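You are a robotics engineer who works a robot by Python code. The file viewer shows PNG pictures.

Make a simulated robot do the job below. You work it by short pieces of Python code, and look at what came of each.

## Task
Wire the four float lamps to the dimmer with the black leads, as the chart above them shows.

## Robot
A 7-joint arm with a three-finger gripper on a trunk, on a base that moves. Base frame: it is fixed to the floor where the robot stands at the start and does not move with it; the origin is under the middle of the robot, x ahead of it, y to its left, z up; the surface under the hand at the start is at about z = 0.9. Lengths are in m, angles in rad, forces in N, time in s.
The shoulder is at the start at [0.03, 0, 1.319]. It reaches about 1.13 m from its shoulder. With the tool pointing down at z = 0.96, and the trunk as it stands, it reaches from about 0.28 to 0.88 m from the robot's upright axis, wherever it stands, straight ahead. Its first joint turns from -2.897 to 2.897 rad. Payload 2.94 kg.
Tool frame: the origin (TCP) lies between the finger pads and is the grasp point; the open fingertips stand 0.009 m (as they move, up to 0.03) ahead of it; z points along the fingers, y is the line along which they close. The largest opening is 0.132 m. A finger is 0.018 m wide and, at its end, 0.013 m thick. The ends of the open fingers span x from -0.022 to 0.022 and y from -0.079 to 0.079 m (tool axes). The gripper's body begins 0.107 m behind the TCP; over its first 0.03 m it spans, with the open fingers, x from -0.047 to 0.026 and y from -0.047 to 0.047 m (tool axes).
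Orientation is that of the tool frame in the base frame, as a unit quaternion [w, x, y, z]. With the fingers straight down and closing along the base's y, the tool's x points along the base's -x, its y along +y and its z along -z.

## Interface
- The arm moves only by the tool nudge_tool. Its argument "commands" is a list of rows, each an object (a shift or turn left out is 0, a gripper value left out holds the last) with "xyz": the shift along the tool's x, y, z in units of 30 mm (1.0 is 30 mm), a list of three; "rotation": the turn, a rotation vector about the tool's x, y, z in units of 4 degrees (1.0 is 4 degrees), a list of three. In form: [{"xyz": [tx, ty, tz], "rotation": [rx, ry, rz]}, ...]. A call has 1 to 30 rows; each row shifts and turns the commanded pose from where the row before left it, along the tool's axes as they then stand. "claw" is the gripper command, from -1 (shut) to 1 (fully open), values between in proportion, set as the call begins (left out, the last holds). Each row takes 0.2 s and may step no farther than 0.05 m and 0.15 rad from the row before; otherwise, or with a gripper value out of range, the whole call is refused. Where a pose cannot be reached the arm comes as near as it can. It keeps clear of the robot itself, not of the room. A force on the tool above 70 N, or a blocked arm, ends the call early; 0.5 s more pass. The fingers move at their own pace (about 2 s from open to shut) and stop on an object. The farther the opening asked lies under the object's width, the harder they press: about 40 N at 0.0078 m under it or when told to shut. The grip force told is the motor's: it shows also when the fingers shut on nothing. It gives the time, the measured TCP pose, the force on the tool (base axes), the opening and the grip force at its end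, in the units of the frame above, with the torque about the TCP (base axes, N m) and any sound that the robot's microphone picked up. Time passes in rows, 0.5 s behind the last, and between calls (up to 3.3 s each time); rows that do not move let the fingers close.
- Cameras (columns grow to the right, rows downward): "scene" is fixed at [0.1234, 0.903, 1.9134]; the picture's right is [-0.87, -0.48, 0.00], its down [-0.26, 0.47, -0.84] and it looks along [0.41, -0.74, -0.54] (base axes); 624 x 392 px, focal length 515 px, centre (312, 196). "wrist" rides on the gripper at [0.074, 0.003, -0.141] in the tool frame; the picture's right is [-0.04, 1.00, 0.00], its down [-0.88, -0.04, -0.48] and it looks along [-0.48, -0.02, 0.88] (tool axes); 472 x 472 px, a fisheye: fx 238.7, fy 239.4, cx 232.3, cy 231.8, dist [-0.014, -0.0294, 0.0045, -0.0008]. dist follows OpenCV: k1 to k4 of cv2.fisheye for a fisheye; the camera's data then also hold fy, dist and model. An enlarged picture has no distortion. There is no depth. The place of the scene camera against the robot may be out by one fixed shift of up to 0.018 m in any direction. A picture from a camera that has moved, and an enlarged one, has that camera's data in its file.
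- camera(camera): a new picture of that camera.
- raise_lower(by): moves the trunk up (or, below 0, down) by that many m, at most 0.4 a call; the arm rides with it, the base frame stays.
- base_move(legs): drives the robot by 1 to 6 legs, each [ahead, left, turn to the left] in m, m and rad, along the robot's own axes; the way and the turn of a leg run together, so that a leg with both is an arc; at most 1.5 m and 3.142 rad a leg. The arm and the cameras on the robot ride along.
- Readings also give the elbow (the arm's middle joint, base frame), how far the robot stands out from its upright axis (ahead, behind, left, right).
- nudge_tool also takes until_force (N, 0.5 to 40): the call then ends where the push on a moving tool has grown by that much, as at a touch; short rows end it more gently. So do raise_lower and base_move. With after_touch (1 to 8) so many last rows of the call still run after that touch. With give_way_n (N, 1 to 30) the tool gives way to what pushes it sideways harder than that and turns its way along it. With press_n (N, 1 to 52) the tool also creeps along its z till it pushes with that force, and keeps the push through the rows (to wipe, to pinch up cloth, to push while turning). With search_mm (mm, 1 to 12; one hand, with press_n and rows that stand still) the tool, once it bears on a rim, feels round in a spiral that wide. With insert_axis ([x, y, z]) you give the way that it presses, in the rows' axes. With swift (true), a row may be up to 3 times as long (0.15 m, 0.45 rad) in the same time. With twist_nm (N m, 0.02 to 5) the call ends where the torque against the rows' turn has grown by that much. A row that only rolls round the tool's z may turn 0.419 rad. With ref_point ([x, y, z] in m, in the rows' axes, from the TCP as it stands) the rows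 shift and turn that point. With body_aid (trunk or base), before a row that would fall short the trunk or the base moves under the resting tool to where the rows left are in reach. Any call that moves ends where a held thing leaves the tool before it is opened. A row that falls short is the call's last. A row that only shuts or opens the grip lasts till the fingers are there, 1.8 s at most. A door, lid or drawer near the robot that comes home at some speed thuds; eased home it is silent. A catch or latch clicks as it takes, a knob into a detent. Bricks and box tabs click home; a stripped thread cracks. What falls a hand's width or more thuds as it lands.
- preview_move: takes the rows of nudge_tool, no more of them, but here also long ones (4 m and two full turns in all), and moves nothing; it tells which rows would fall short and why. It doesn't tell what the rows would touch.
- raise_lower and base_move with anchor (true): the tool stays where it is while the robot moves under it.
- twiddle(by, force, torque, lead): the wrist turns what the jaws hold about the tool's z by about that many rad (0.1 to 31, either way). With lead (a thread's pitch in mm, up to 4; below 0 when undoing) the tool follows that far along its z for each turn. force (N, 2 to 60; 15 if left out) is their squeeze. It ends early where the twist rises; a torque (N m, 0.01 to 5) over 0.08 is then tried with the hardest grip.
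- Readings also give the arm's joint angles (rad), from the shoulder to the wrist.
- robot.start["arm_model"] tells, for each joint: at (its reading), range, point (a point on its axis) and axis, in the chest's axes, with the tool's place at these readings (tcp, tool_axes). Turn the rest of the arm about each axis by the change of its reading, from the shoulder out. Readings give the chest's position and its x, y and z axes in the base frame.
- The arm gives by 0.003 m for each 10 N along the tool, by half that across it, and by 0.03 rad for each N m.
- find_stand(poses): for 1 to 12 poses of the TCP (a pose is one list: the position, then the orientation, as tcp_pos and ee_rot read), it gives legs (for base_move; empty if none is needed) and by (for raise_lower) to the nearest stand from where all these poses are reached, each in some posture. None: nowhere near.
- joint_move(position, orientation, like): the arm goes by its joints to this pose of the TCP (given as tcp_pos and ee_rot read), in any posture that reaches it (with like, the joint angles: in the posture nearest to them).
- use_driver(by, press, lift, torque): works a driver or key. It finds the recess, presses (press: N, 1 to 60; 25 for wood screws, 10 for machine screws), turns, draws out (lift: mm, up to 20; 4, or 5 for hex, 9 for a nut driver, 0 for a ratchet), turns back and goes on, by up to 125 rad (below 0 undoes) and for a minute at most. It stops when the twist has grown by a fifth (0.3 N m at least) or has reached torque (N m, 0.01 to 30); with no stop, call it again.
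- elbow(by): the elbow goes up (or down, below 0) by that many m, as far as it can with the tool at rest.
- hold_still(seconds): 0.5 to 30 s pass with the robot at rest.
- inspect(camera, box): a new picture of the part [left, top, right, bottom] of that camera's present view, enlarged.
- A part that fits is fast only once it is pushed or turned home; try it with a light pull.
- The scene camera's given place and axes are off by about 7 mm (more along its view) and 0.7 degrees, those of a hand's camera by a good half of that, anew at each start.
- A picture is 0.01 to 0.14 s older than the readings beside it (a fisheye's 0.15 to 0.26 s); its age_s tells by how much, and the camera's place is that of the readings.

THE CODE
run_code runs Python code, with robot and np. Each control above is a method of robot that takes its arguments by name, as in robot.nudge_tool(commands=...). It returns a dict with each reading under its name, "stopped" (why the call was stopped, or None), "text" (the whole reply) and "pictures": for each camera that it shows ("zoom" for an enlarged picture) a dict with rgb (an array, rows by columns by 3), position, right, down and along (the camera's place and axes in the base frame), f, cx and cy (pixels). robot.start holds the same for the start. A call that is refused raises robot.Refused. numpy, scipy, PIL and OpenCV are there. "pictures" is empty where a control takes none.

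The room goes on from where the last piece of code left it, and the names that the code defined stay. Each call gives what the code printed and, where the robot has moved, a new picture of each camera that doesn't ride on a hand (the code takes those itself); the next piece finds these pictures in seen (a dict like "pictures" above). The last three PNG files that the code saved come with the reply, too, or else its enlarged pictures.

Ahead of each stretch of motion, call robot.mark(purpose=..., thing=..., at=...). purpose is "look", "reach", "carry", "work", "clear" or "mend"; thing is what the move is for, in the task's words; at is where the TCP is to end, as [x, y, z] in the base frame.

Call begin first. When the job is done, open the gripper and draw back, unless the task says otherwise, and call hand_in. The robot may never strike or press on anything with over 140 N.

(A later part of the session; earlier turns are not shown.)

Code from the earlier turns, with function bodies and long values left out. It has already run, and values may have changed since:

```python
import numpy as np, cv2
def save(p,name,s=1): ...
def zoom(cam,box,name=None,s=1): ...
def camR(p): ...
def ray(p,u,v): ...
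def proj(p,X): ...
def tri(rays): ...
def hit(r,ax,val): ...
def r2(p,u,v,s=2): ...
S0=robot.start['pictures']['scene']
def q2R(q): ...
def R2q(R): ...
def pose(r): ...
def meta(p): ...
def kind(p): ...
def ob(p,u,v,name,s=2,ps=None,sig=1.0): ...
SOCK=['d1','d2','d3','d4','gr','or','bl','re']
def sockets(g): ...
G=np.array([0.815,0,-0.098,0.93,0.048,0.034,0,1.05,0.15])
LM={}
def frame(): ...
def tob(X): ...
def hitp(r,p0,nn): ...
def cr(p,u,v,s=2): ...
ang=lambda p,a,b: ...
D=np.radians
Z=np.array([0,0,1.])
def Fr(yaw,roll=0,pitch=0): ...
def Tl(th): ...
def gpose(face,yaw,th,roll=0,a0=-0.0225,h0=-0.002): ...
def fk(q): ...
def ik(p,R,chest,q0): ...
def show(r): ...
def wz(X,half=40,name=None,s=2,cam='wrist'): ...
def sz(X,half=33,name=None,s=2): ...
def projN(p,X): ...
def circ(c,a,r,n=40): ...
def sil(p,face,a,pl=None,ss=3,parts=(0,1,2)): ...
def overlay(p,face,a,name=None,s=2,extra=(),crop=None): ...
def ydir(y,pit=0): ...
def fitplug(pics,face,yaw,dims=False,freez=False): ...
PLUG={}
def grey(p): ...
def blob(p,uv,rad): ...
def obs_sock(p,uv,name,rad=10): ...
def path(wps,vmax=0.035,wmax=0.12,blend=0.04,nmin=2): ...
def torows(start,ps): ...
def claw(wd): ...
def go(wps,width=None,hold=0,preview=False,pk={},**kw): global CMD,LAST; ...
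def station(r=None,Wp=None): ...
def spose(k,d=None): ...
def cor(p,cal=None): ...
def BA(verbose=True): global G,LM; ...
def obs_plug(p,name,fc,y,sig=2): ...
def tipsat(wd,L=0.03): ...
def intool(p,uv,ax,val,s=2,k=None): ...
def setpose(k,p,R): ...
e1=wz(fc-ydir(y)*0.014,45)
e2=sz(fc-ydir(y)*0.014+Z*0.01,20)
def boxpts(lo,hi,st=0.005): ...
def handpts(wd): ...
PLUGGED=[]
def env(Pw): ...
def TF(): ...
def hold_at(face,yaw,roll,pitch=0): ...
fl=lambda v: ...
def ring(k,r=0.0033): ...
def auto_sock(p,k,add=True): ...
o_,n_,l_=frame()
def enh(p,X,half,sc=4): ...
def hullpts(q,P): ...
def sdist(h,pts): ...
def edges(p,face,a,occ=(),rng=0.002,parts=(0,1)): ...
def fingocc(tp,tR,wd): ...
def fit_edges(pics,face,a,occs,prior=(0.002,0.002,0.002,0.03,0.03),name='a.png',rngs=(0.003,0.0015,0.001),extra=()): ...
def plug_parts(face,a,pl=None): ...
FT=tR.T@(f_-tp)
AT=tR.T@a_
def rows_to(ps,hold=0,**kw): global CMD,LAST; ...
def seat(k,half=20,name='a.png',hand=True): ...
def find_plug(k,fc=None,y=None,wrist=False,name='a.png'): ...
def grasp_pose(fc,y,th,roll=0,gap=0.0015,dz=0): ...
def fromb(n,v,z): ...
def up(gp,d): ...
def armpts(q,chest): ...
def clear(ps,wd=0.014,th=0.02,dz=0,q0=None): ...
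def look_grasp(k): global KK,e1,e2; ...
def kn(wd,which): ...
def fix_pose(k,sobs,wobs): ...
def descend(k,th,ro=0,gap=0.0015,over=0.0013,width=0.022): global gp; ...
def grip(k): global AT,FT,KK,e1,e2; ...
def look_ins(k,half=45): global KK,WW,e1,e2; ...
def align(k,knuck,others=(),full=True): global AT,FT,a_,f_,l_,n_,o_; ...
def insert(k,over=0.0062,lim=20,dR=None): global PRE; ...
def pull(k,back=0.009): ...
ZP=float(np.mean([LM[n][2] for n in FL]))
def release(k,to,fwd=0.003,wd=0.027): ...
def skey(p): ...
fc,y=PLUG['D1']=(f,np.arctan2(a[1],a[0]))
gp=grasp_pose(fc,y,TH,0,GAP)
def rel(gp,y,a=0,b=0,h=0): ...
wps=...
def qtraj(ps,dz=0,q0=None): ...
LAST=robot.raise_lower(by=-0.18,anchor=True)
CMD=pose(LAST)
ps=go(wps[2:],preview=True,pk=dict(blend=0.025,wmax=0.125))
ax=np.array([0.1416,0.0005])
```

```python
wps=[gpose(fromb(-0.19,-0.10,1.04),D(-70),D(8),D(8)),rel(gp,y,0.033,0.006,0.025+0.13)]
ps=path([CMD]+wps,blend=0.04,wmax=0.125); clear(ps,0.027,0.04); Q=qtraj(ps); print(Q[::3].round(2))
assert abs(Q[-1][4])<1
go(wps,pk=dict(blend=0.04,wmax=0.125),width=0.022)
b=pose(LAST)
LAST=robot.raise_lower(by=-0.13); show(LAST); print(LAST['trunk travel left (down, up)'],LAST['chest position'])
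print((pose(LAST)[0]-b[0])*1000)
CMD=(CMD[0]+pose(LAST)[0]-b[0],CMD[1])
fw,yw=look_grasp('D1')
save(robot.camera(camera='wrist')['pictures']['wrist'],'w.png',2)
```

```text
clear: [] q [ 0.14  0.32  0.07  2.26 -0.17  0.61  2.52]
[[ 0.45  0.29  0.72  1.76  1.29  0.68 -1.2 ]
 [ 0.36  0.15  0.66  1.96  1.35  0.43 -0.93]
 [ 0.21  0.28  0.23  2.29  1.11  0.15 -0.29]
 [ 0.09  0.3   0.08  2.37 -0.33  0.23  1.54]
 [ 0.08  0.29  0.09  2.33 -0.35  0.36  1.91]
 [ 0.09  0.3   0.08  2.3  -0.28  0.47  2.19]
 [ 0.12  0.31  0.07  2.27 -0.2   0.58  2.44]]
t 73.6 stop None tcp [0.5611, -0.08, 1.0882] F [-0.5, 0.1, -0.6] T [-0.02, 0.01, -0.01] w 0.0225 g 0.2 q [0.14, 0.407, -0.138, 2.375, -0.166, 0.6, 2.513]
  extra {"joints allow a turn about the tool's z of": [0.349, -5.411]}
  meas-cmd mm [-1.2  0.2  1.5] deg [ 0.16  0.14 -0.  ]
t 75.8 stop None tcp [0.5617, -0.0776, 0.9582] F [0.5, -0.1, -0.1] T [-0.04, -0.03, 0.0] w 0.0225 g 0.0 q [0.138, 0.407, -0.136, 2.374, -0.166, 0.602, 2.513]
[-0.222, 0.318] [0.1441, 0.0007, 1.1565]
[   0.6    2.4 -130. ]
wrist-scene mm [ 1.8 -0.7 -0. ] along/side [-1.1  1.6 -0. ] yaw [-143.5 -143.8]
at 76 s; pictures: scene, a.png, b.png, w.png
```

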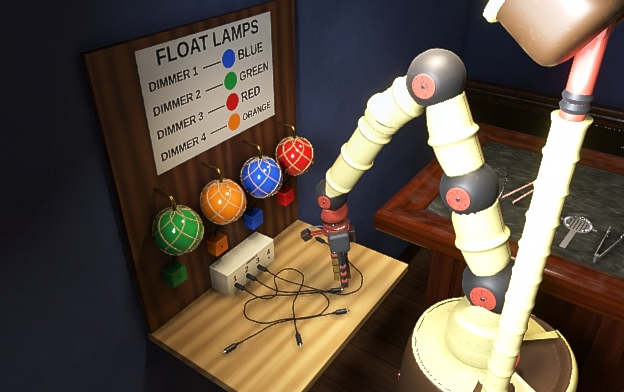

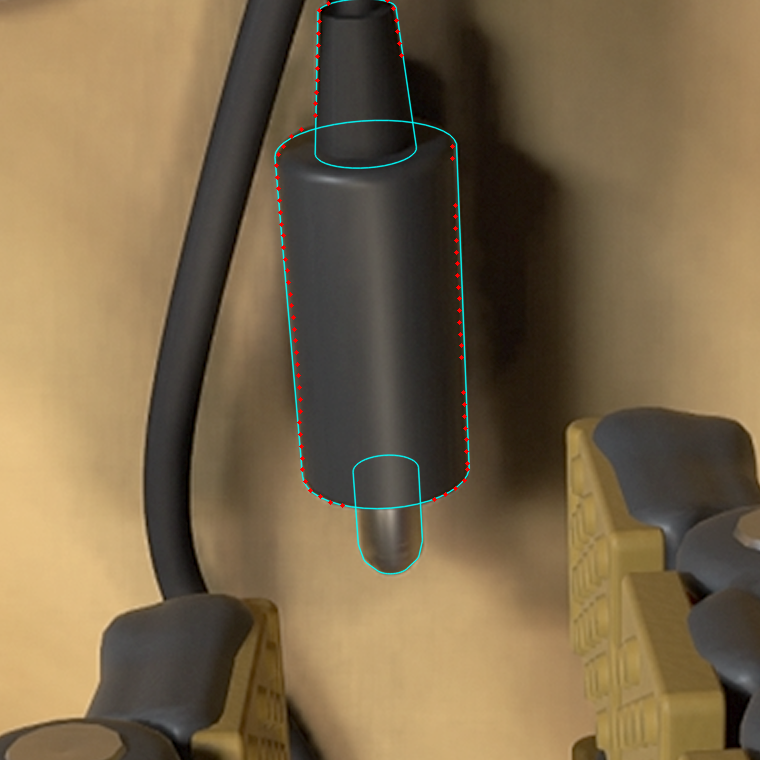

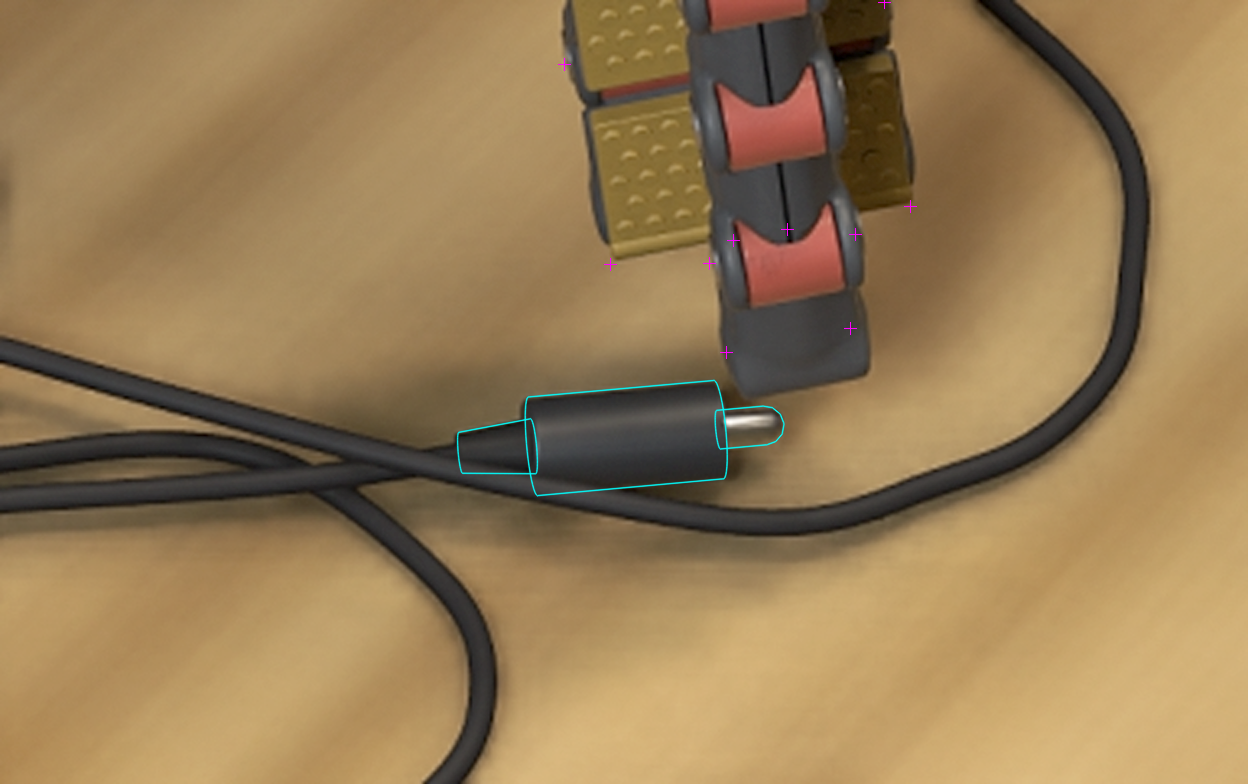

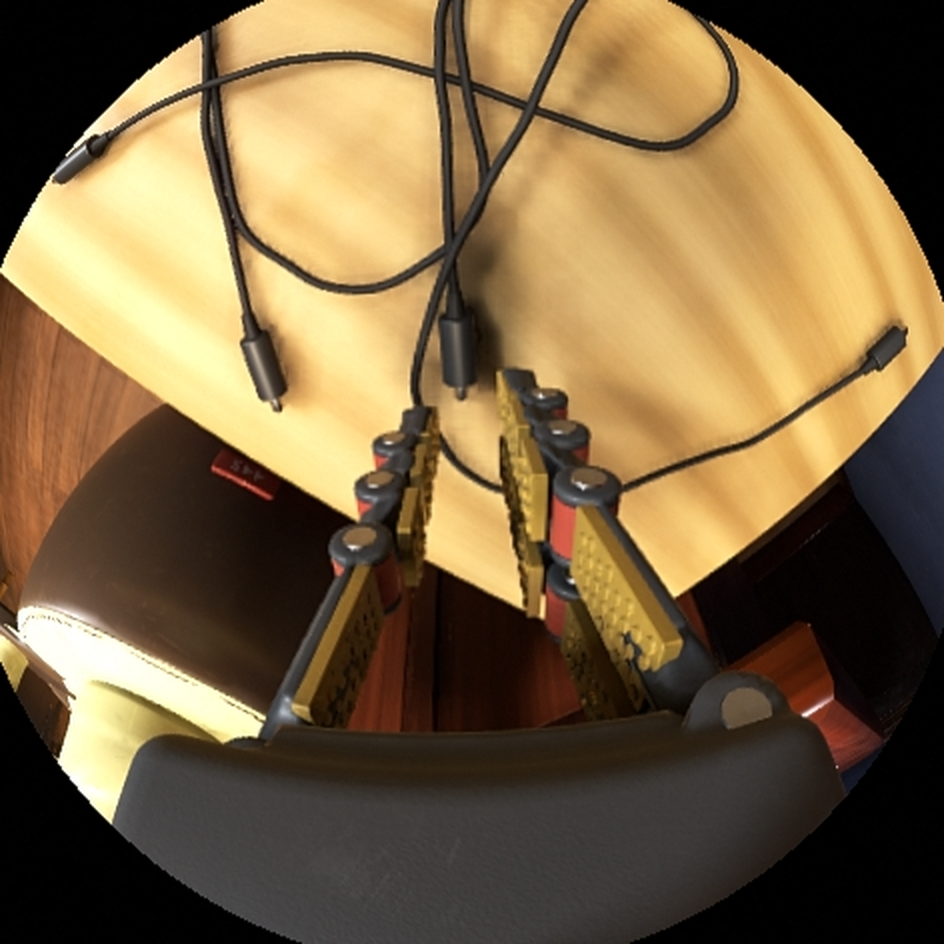

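```python
tp,tR=spose(KK); fc,y=PLUG['D1']; wd=LAST['gripper_width']; tt=tipsat(wd,0.029)
tp,tR=fix_pose(KK,[(e2,(612,258),np.array(tt['r+'])),(e2,(911,198),np.array(tt['f-']))],[(tR.T@(fw-tp),fc)])
F=Fr(y); print('thumb corners',[((F.T@(tp+tR@np.array(tt[k])-fc))*1000).round(1) for k in ('th+','th-')])
WW=robot.camera(camera='wrist')['pictures']['wrist']
wc=np.array([(456,246),(441,280),(428,320),(419,360),(416,385),(417,403)],float); wr=[cr(WW,*(wc[i]+(wc[i+1]-wc[i])*t)) for i in range(len(wc)-1) for t in np.linspace(0,1,30)]
for uv in [(420,463),(500,482),(580,498),(660,512),(740,521)]:
    X,e=min((tri([cr(e2,*uv),r_]) for r_ in wr),key=lambda t:t[1][0]); print(((F.T@(X-fc))*1000).round(1),round(e[0]*1000,2))
```

```text
pose fix [-0.7  1.3  2.6  0.1  0.4  0.4] res 1.3
thumb corners [array([-0.9, -8.4, 23.6]), array([16.9, -8.4, 26.1])]
[-44.2  -4.7   3.1] 0.0
[-33.2  -8.9   2. ] 0.01
[-22.3 -12.6   1.1] 0.0
[-11.3 -15.9   0.1] 0.03
[ -0.1 -18.3  -0.7] 0.03
at 76 s; pictures: none, as the robot has not moved
```

```python
off=CMD[0]-tp; g=(gp[0]+off,gp[1])
go([rel(g,y,0.035,0.0075,0.013),rel(g,y,0.035,0.007,0.0008),rel(g,y,0.033,0.0,0.0005),rel(g,y,0,0,0.0005)],pk=dict(vmax=0.006,blend=0.002),hold=2)
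fw,yw=look_grasp('D1')
save(robot.camera(camera='wrist')['pictures']['wrist'],'w.png',2)
```

```text
t 79.0 stop None tcp [0.5862, -0.058, 0.9327] F [-3.3, -3.2, 8.3] T [-0.14, -0.05, -0.13] w 0.0225 g 0.0 q [0.082, 0.48, -0.11, 2.311, -0.171, 0.571, 2.581]
  extra {'mean force': [-4.0, -3.22, 8.2], "joints allow a turn about the tool's z of": [0.349, -5.585]}
  meas-cmd mm [-0.7 -1.5  3.5] deg [-0.15 -0.09 -0.23]
wrist-scene mm [ 2.6 -1.4 -0. ] along/side [-1.3  2.7 -0. ] yaw [-143.2 -143.8]
at 79 s; pictures: scene, a.png, b.png, w.png
```

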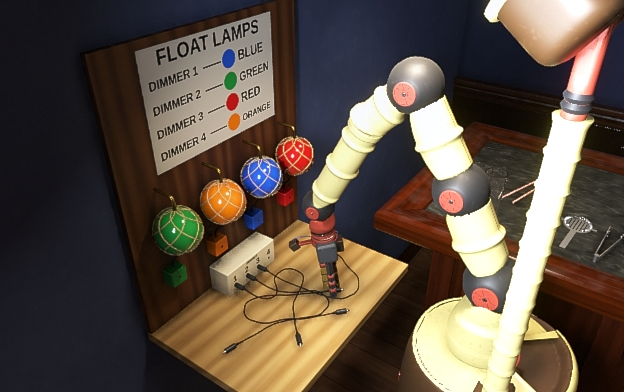

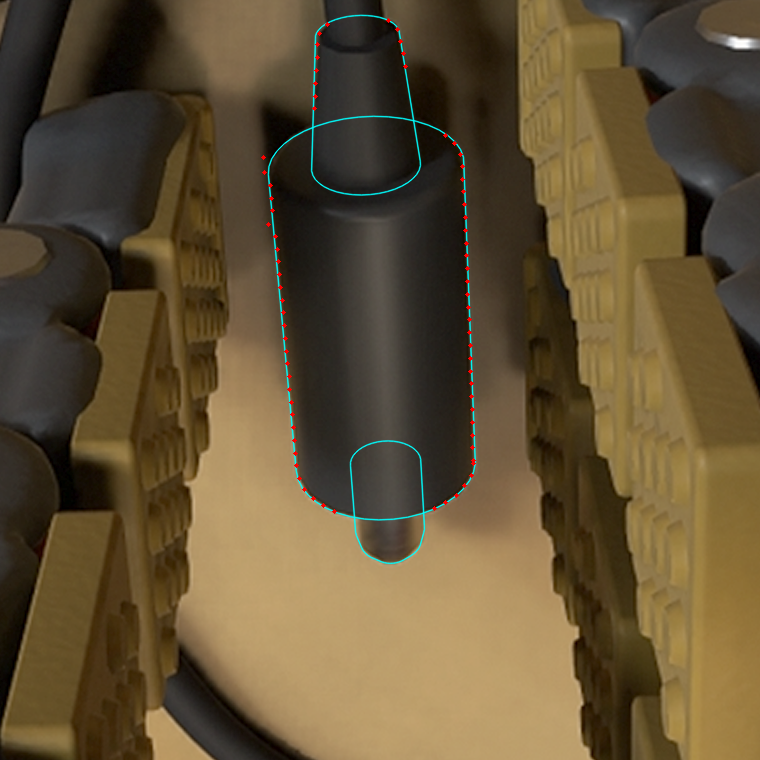

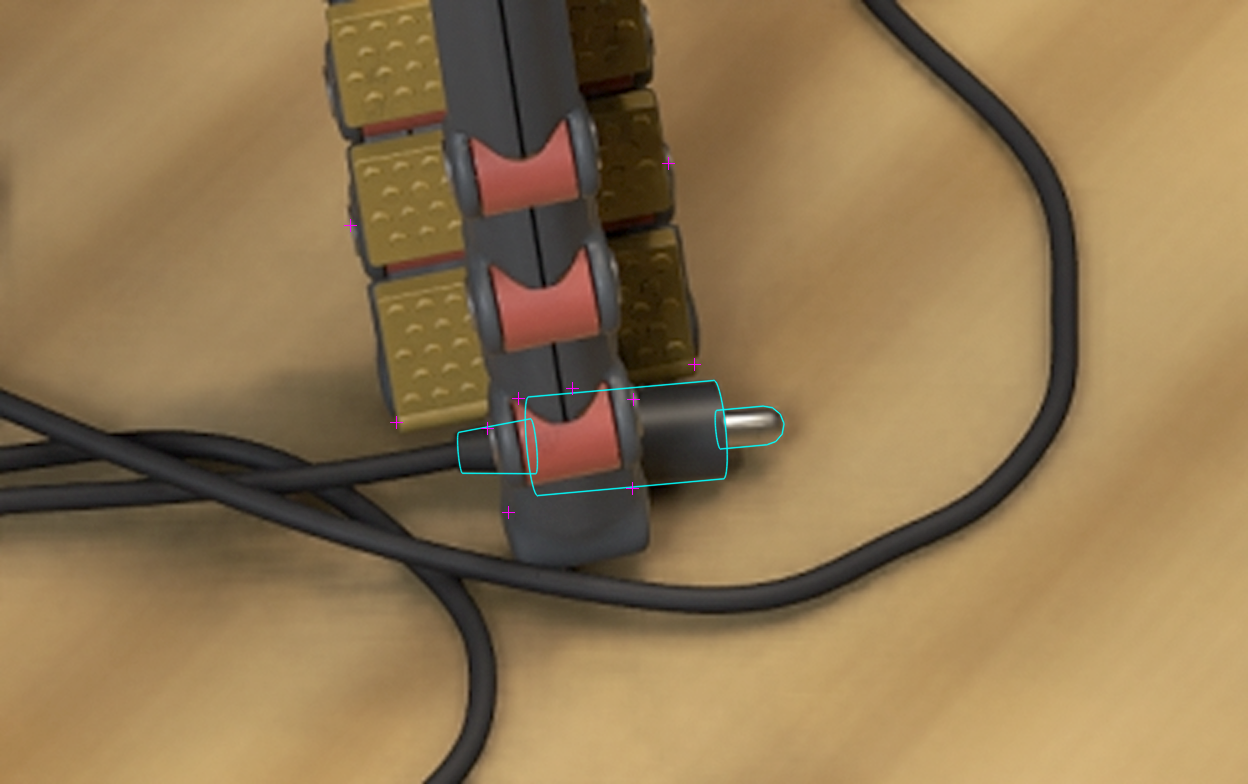

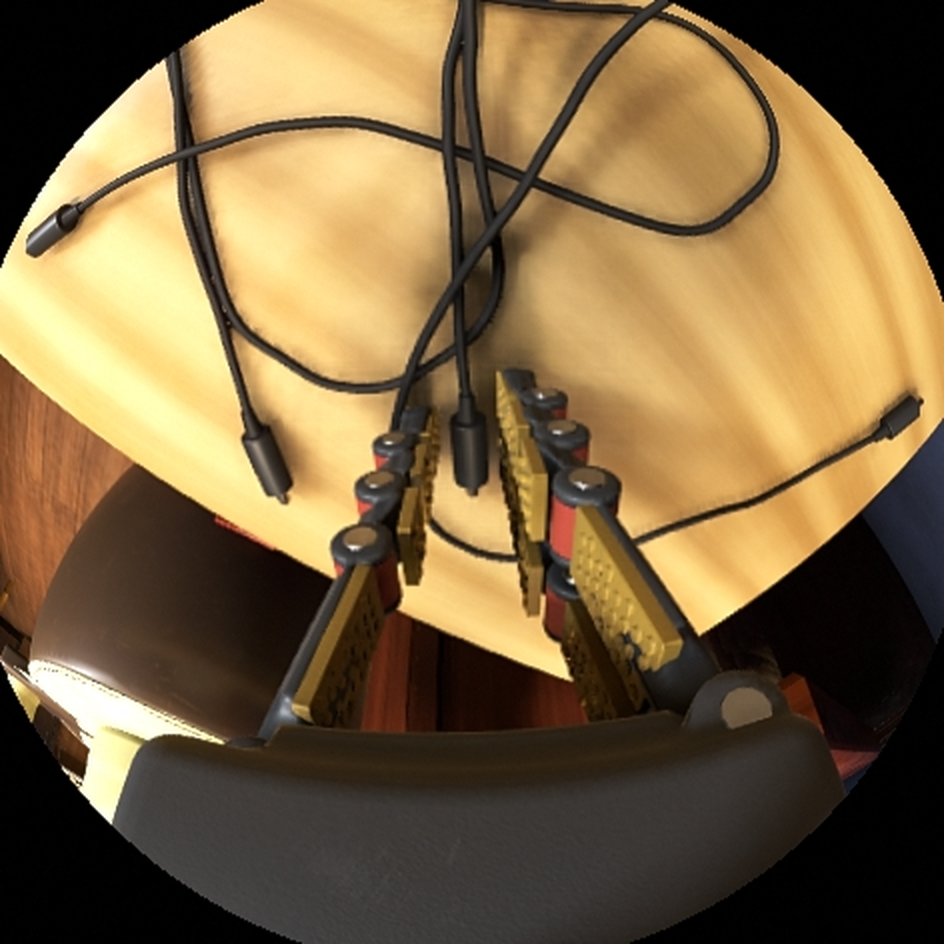

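```python
def grip(k,lift=0):
    global FT,AT,KK,e1,e2
    fc,y=PLUG[k]; go([up(CMD,lift)] if lift else [],width=0.0,hold=3); KK=station(); setpose(KK,*gp); tp,tR=spose(KK)
    e1=wz(fc-ydir(y)*0.014,45); e2=sz(fc-ydir(y)*0.014+Z*0.01,20)
    f,a=fit_edges([e1],fc,ydir(y),[fingocc(tp,tR,0.014)],prior=(0.003,0.003,0.00005,0.01,0.002),name='a.png')
    FT=tR.T@(f-tp); AT=tR.T@a; print('FT',FT,'AT',AT); overlay(e2,fc,ydir(y),'b.png')
grip('D1',0.001)
RD=D(53)
wps=[(CMD[0]+Z*0.024+Fr(y)[:,1]*0.004,CMD[1]),hold_at(fromb(-0.165,-0.135,0.94),G[2]-D(75),D(5)),hold_at(fromb(-0.08,-0.10,0.947),G[2]-D(15),D(40)),hold_at(LM['d4']-n_*0.04+Z*0.008-l_*0.003,G[2],RD),hold_at(LM['d4']-n_*0.017,G[2],RD)]
ps=go(wps,preview=True,pk=dict(blend=0.025,vmax=0.022,wmax=0.125)); clear(ps[1:],0.014,0.03); print(qtraj(ps)[::4].round(2))
```

```text
t 81.0 stop None tcp [0.5868, -0.057, 0.9314] F [0.7, -0.7, 1.6] T [-0.02, -0.05, 0.02] w 0.0136 g 39.5 q [0.08, 0.478, -0.108, 2.313, -0.171, 0.567, 2.583]
  extra {'mean force': [0.7, -0.32, 1.55], "joints allow a turn about the tool's z of": [0.349, -5.585]}
  meas-cmd mm [-0.1 -0.5  1.2] deg [-0.04 -0.06 -0.24]
FT [-0.0245  0.0001  0.0292] AT [-0.9903 -0.0011  0.1392]
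26 every row is in reach
clear: [('tip', 'shelf', 10.2, 24), ('fing', 'shelf', 15.3, 24), ('tip', 'dimmer', 19.9, 24), ('fing', 'dimmer', 21.1, 24)] q [ 0.51  0.8   0.04  1.76  1.03  1.14 -1.09]
[[ 0.08  0.49 -0.11  2.3  -0.16  0.59  2.57]
 [ 0.08  0.45 -0.13  2.31 -0.23  0.57  2.28]
 [ 0.11  0.42 -0.13  2.33 -0.29  0.47  1.83]
 [ 0.21  0.4  -0.12  2.37  0.09  0.28  0.95]
 [ 0.39  0.36  0.05  2.26  1.08  0.43 -0.54]
 [ 0.52  0.51  0.09  2.08  1.13  0.81 -1.04]
 [ 0.52  0.78  0.05  1.78  1.03  1.14 -1.1 ]]
at 81 s; pictures: scene, a.png, b.png
```

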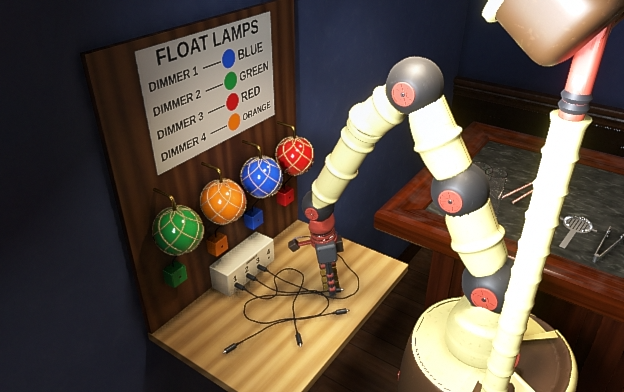

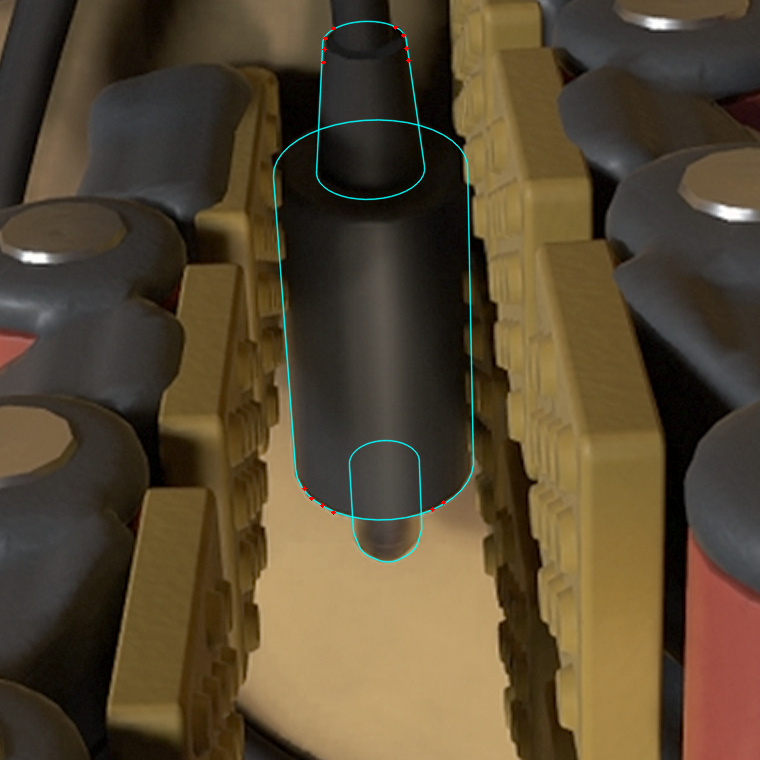

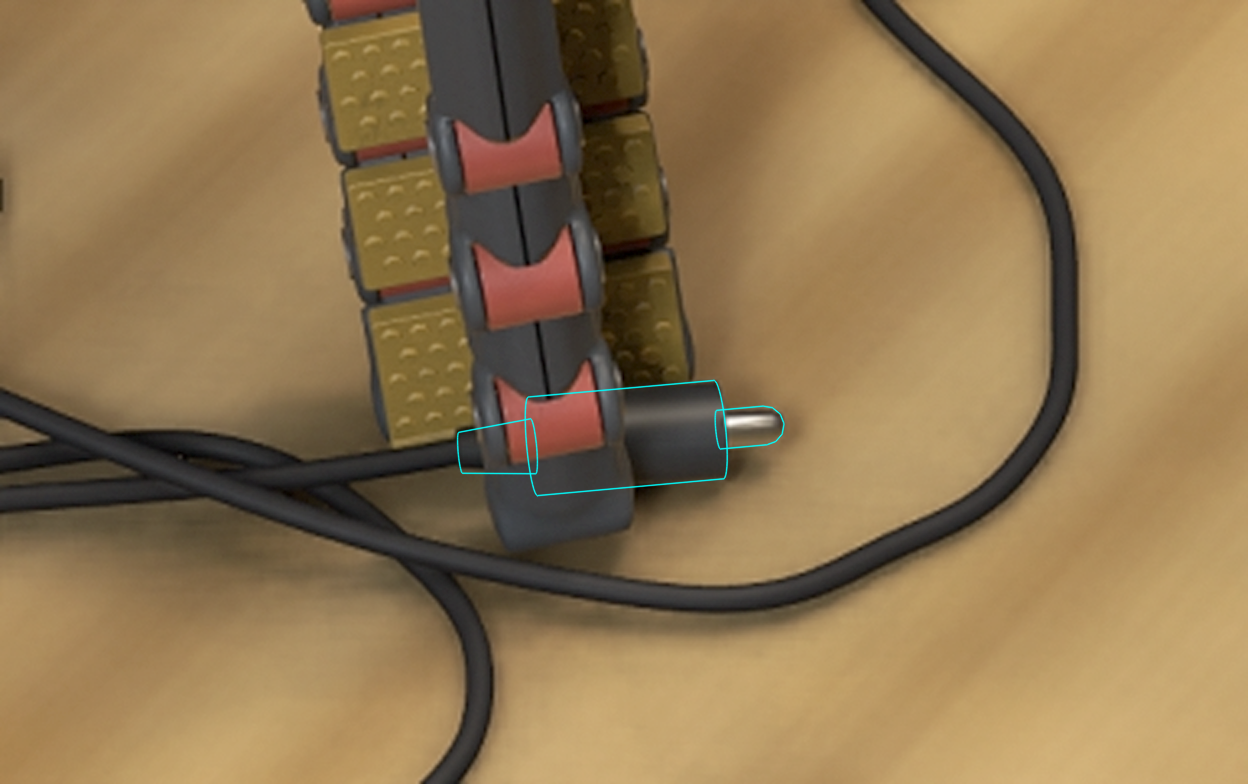

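```python
robot.mark(purpose='carry',thing='black lead plug to dimmer 4',at=fl(wps[-1][0]))
go(wps,pk=dict(blend=0.025,vmax=0.022,wmax=0.125),hold=2)
look_ins('d4')
```

```text
t 87.4 stop None tcp [0.7545, -0.0899, 0.9436] F [0.1, 0.1, -0.7] T [-0.02, 0.01, -0.02] w 0.0136 g 39.9 q [0.518, 0.752, 0.094, 1.754, 1.038, 1.141, -1.098]
  extra {'mean force': [0.26, -0.2, -0.11], "joints allow a turn about the tool's z of": [4.014, -1.92]}
  meas-cmd mm [-0.7 -0.8  0.9] deg [ 0.04 -0.03 -0.22]
{'r3': array([919., 342.]), 'r2': array([1019.,  197.]), 't3': array([953., 379.]), 't2': array([1053.,  240.])}
at 87 s; pictures: scene, w.png, a.png, b.png
```

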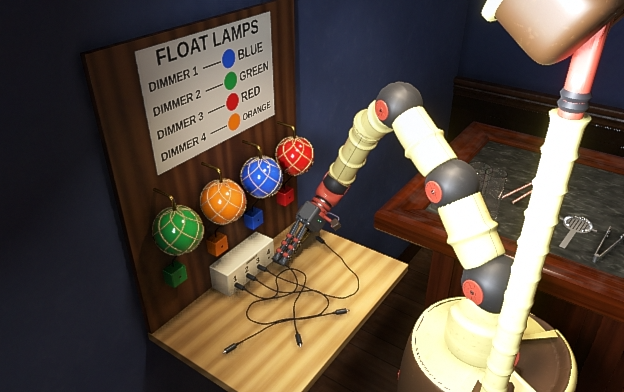

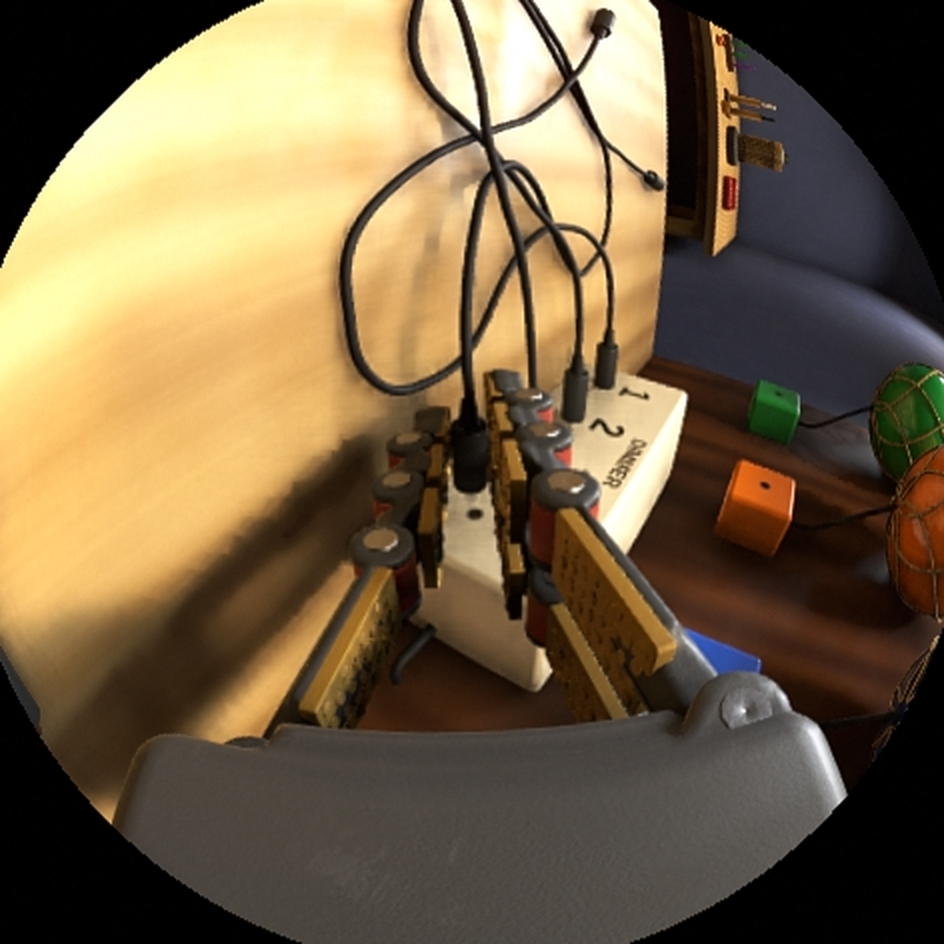

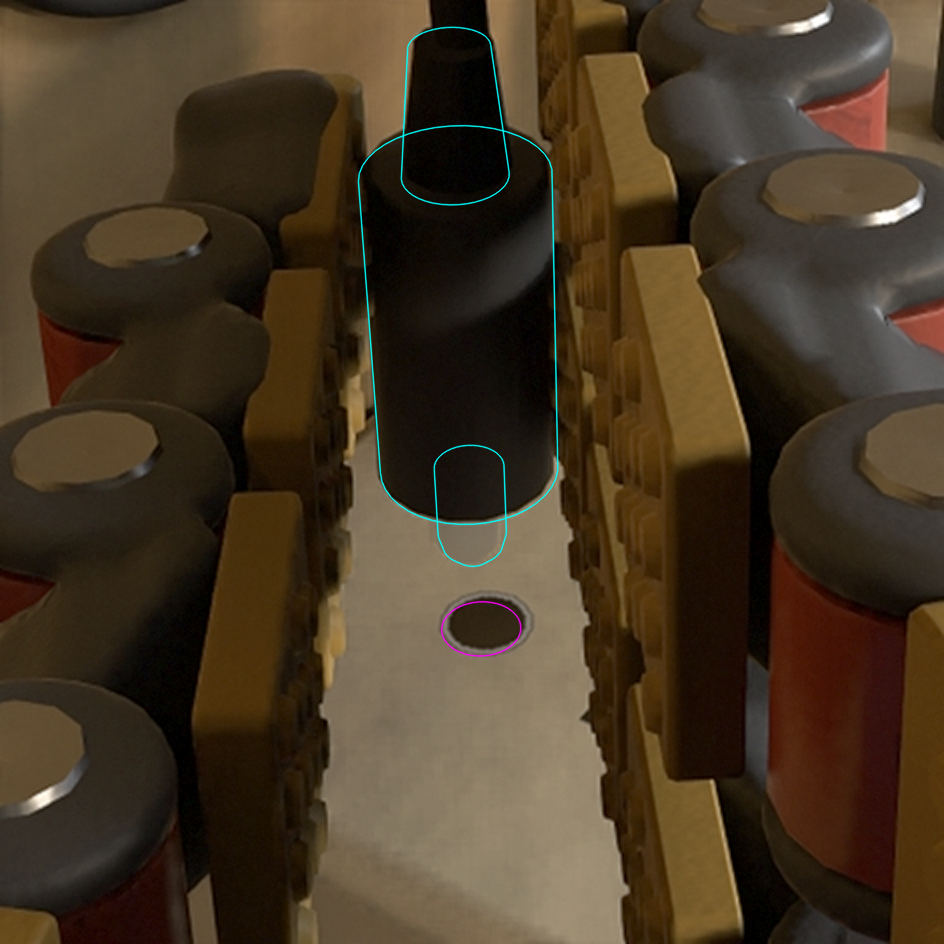

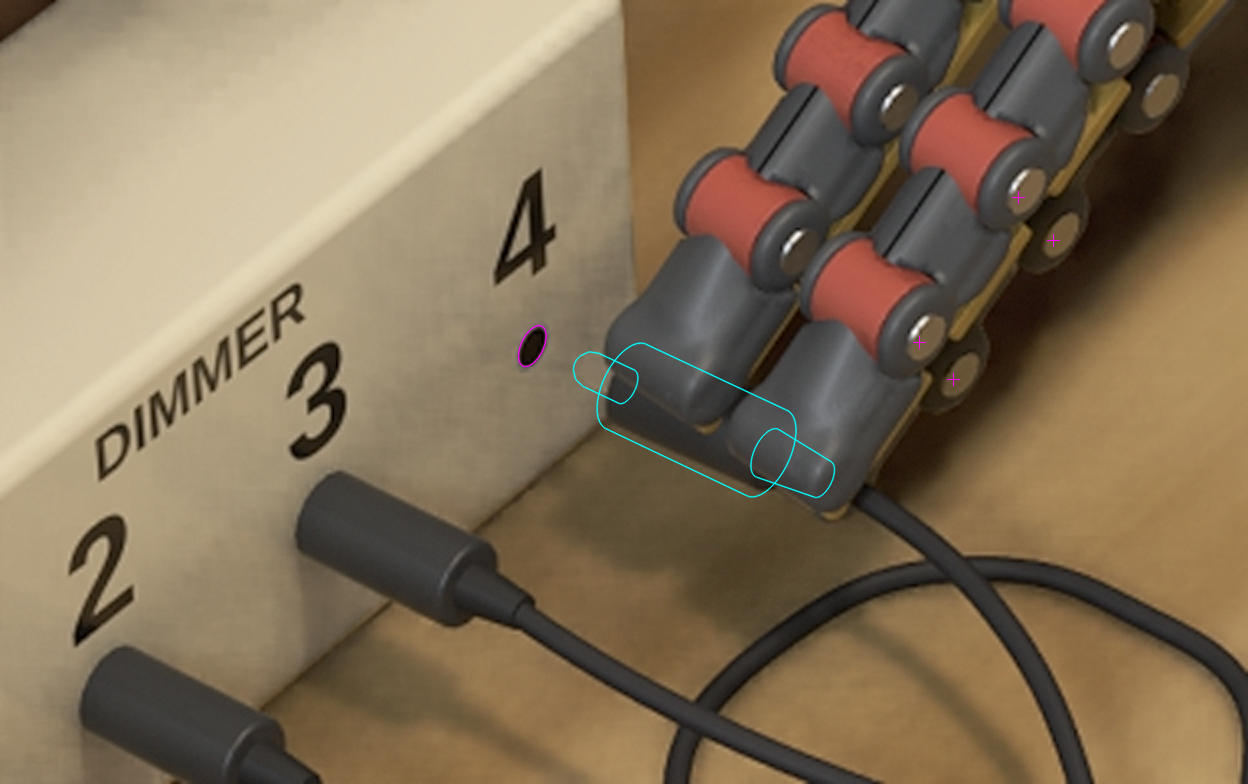

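```python
align('d4',dict(r3=(926,337),r2=(1026,192),t3=(960,374),t2=(1061,235)),('or','gr'),False)
```

```text
FT [-0.0245  0.0001  0.0292] -> [-0.0242 -0.      0.0292] AT [-0.9886 -0.0115  0.1501]
face-sock [-18.59  -1.89   0.24] tip [-10.59  -1.9    0.13] tilt [-0.01 -0.8 ]
at 87 s; pictures: b.png, a.png
```

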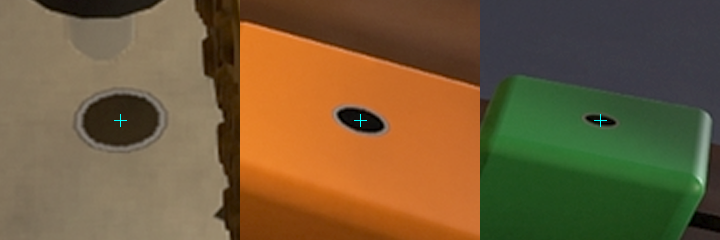

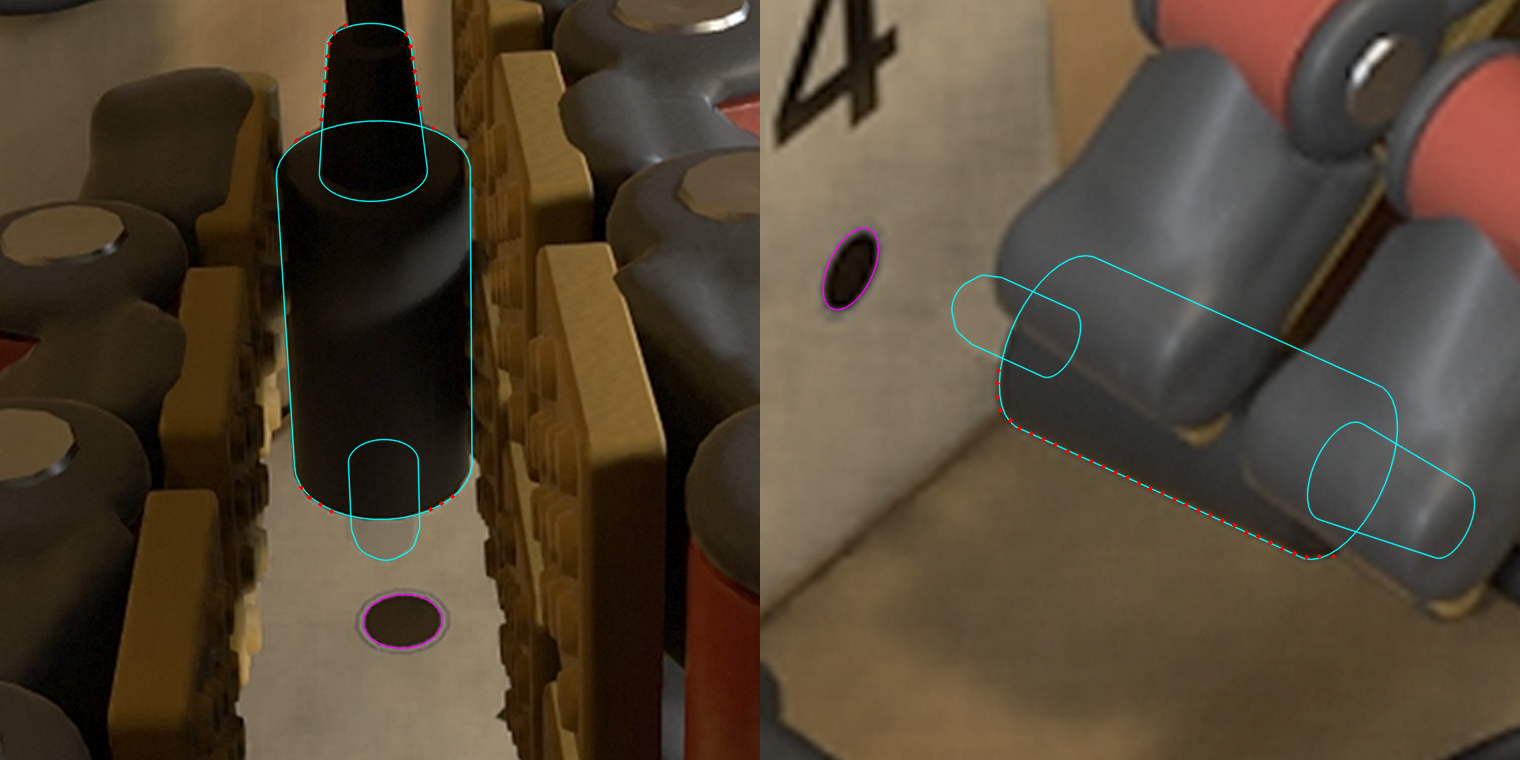

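```python
r=insert('d4')
if r.get('heard')=='snap' and not r['stopped']:
    r=pull('d4',0.0085); PLUGGED.append('d4')
    if r['mean force'][0]>2: release('d4',CMD[0]-CMD[1][:,2]*0.028,fwd=0.0025)
ov=zoom('scene',[215,255,370,360],'b.png',2)
ov2=zoom('scene',[245,265,335,330],'c.png',2)
```

```text
t 90.8 stop None tcp [0.7734, -0.091, 0.9434] F [-17.5, 0.6, 3.7] T [-0.01, 0.11, 0.23] w 0.0136 g 39.7 q [0.501, 0.796, 0.079, 1.686, 1.023, 1.164, -1.047]
  extra {'mean force': [-16.01, 0.48, 2.32], "joints allow a turn about the tool's z of": [4.014, -1.92], 'heard': 'snap'}
  moved (n,l,z) mm [18.9  1.  -0.2] meas-cmd (n,l,z) [-6.5 -1.8  0.8]
dist 0.01858693584444252
d4 face-sock mm [ 0.27 -0.08  0.28] tilt [ 1.3 -0.7]
t 92.3 stop None tcp [0.7731, -0.0905, 0.9431] F [5.0, 1.1, -0.6] T [0.01, -0.03, 0.02] w 0.0136 g 40.1 q [0.506, 0.777, 0.087, 1.709, 1.038, 1.15, -1.07]
  extra {'mean force': [3.55, 1.03, -1.17], "joints allow a turn about the tool's z of": [4.014, -1.92]}
  moved (n,l,z) mm [-0.4  0.5 -0.3] meas-cmd (n,l,z) [ 1.6 -1.4  0.5]
d4 face-sock mm [ 0.2  -0.02  0.24] tilt [ 0.8 -0.1]
t 93.2 stop None tcp [0.7735, -0.0912, 0.9439] F [1.8, 0.3, 0.1] T [0.01, 0.02, -0.01] w 0.0266 g 0.1 q [0.504, 0.778, 0.086, 1.703, 1.037, 1.152, -1.063]
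  extra {'mean force': [0.29, 0.01, -0.01], "joints allow a turn about the tool's z of": [4.014, -1.92]}
  moved (n,l,z) mm [ 0.5 -0.7  0.8] meas-cmd (n,l,z) [-0.4 -2.   1.3]
at 93 s; pictures: scene, a.png, b.png, c.png
```

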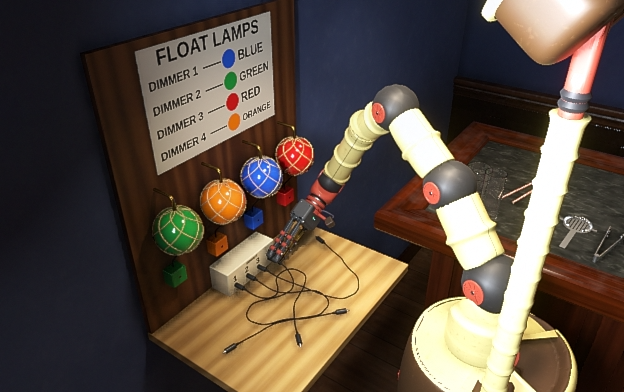

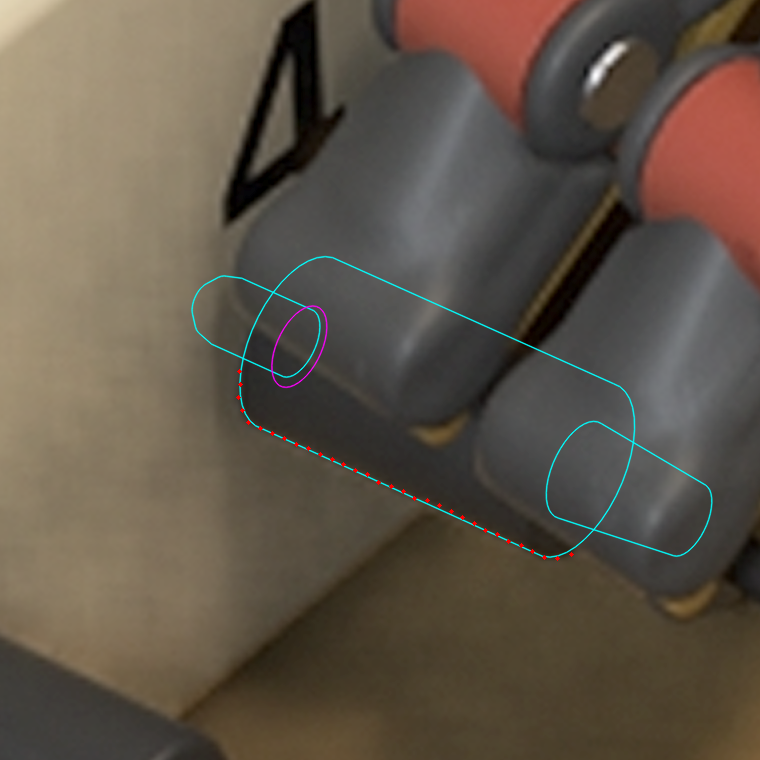

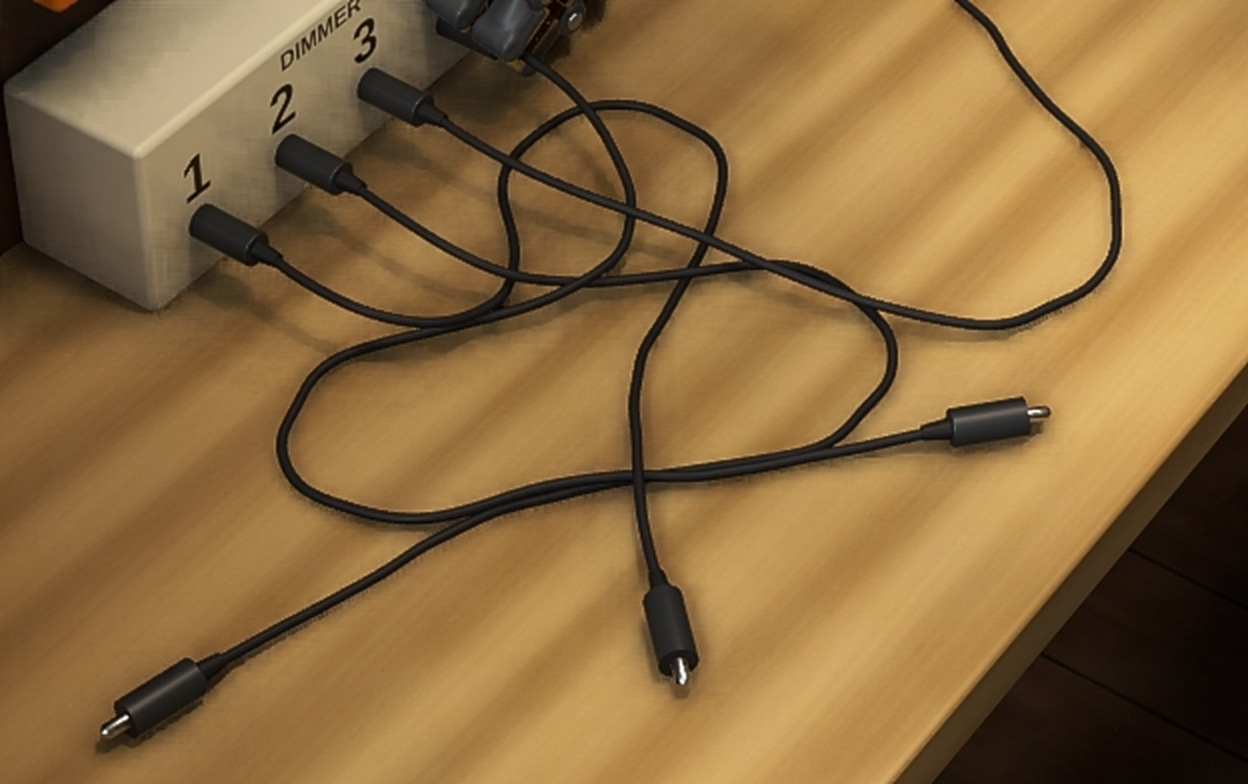

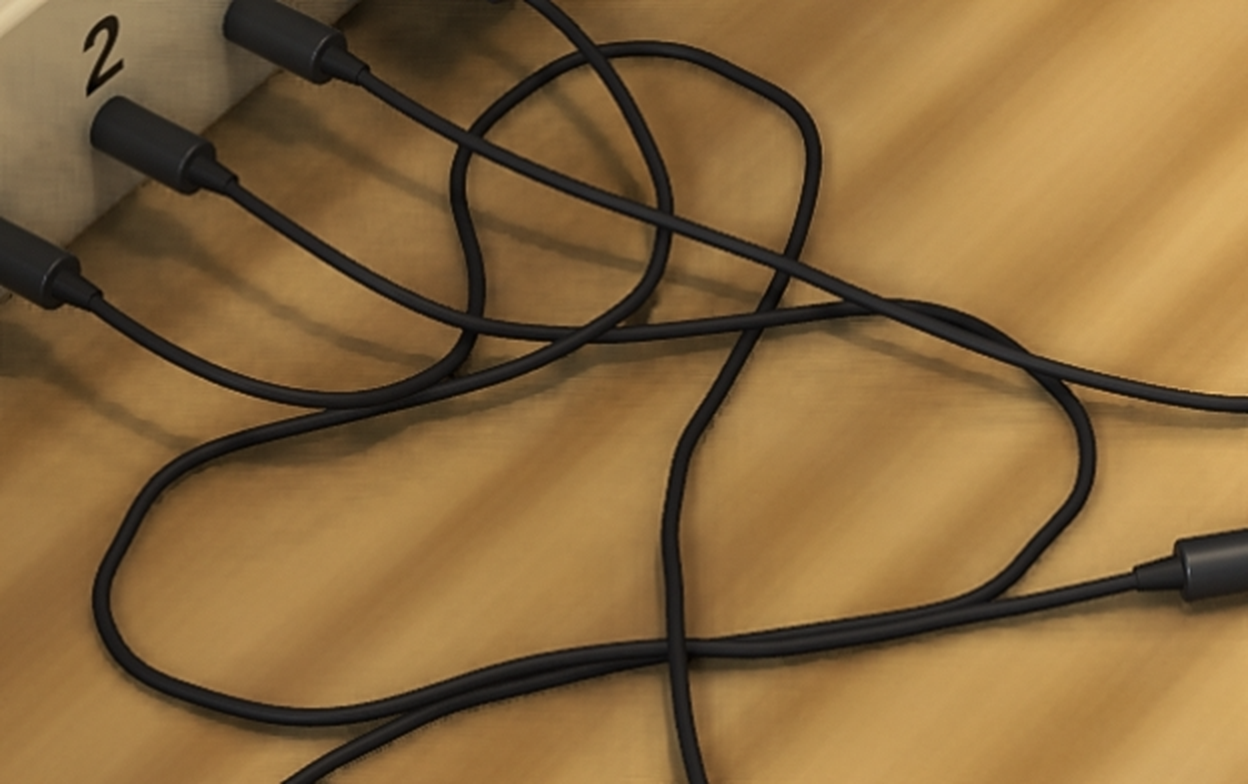

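```python
fc,y=find_plug('A1',np.array([0.735,-0.246,ZP]),D(-8))
TH=D(10); GAP=0.002
gp=grasp_pose(fc,y,TH,0,GAP)
c0=CMD
wps=[(c0[0]-c0[1][:,2]*0.028-n_*0.006,c0[1]),gpose(fromb(-0.05,-0.14,0.965),G[2],D(11),D(42)),gpose(fromb(-0.062,-0.235,0.955),y,TH,D(6)),up(gp,0.025),up(gp,0.007)]
ps=go(wps,preview=True,pk=dict(blend=0.02,vmax=0.025)); clear(ps,0.028,0.03); print(qtraj(ps)[::4].round(2))
for ro in (55,60,65,70,80): print(ro,end=' '); clear([gpose(LM['re'],G[2],TH,D(ro),a0=-0.024)],0.027,0.04)
for k,ro in (('bl',-87),('or',-87),('gr',-65),('gr',-75)):
    tg=gpose(LM[k],G[2],D(11),D(ro),a0=-0.0255); print(k,end=' '); clear([tg],0.027,0.03,0,[-0.4,0.8,0.1,1.5,-1.4,1.4,1.0])
```

```text
A1 [ 0.7355 -0.2544  0.9063] -22.1 board [-0.047  -0.2592  0.9063]
14 every row is in reach
clear: [('tip', 'dimmer', 3.9, 0), ('fing', 'dimmer', 5.1, 0), ('tip', 'plug_d4', 6.8, 0), ('tip', 'shelf', 9.0, 0), ('fing', 'shelf', 14.1, 0), ('fing', 'plug_d4', 19.8, 0), ('wrist', 'globe_re', 27.0, 13)] q [ 0.43  0.53  0.06  1.94  0.01  0.44 -0.05]
[[ 0.51  0.79  0.08  1.69  1.02  1.16 -1.05]
 [ 0.58  0.6   0.08  1.85  0.89  1.01 -1.04]
 [ 0.51  0.46  0.05  1.96  0.55  0.64 -0.62]
 [ 0.43  0.52  0.05  1.94  0.01  0.46 -0.05]]
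55 clear: [('tip', 'cube_re', 2.9, 0), ('fing', 'cube_re', 4.9, 0), ('fing', 'globe_re', 29.4, 0), ('body', 'globe_re', 33.9, 0), ('brown', 'wall', 38.6, 0), ('tip', 'wall', 38.8, 0)] q [ 0.7   0.86 -0.05  1.42  0.88  1.47 -0.85]
60 clear: [('tip', 'cube_re', 2.9, 0), ('fing', 'cube_re', 4.8, 0), ('brown', 'wall', 38.6, 0), ('tip', 'wall', 38.8, 0), ('fing', 'globe_re', 39.1, 0)] q [ 0.71  0.9  -0.05  1.39  0.93  1.53 -0.86]
65 clear: [('tip', 'cube_re', 2.9, 0), ('fing', 'cube_re', 4.8, 0), ('brown', 'wall', 38.6, 0), ('tip', 'wall', 38.8, 0)] q [ 0.73  0.94 -0.04  1.36  0.98  1.6  -0.87]
70 clear: [('tip', 'cube_re', 2.9, 0), ('fing', 'cube_re', 4.8, 0), ('brown', 'wall', 38.6, 0), ('tip', 'wall', 38.8, 0)] q [ 0.74  0.98 -0.04  1.33  1.02  1.66 -0.87]
80 clear: [('tip', 'cube_re', 2.9, 0), ('fing', 'cube_re', 4.8, 0), ('brown', 'wall', 38.6, 0), ('tip', 'wall', 38.8, 0)] q [ 0.75  1.07 -0.03  1.28  1.12  1.78 -0.86]
bl clear: [('tip', 'cube_bl', 4.5, 0), ('brown', 'cube_or', 6.8, 0), ('fing', 'cube_bl', 6.9, 0), ('fing', 'cube_or', 25.7, 0), ('body', 'cube_or', 26.1, 0), ('body', 'dimmer', 27.4, 0), ('wrist', 'cube_or', 28.5, 0)] q [-0.34  0.88  0.15  1.52 -1.33  1.67  1.  ]
or clear: [('tip', 'cube_or', 4.5, 0), ('brown', 'cube_gr', 6.8, 0), ('fing', 'cube_or', 6.9, 0), ('fing', 'cube_gr', 25.7, 0), ('body', 'cube_gr', 26.1, 0), ('wrist', 'cube_gr', 28.6, 0)] q [-0.53  1.06  0.06  1.26 -1.2   1.83  0.87]
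gr clear: [('tip', 'cube_gr', 4.5, 0), ('fing', 'cube_gr', 8.1, 0)] q [-0.65  1.15 -0.07  0.95 -0.92  1.81  0.75]
gr clear: [('tip', 'cube_gr', 4.5, 0), ('fing', 'cube_gr', 7.7, 0)] q [-0.67  1.26 -0.08  0.87 -1.05  1.93  0.7 ]
at 93 s; pictures: scene, a.png
```

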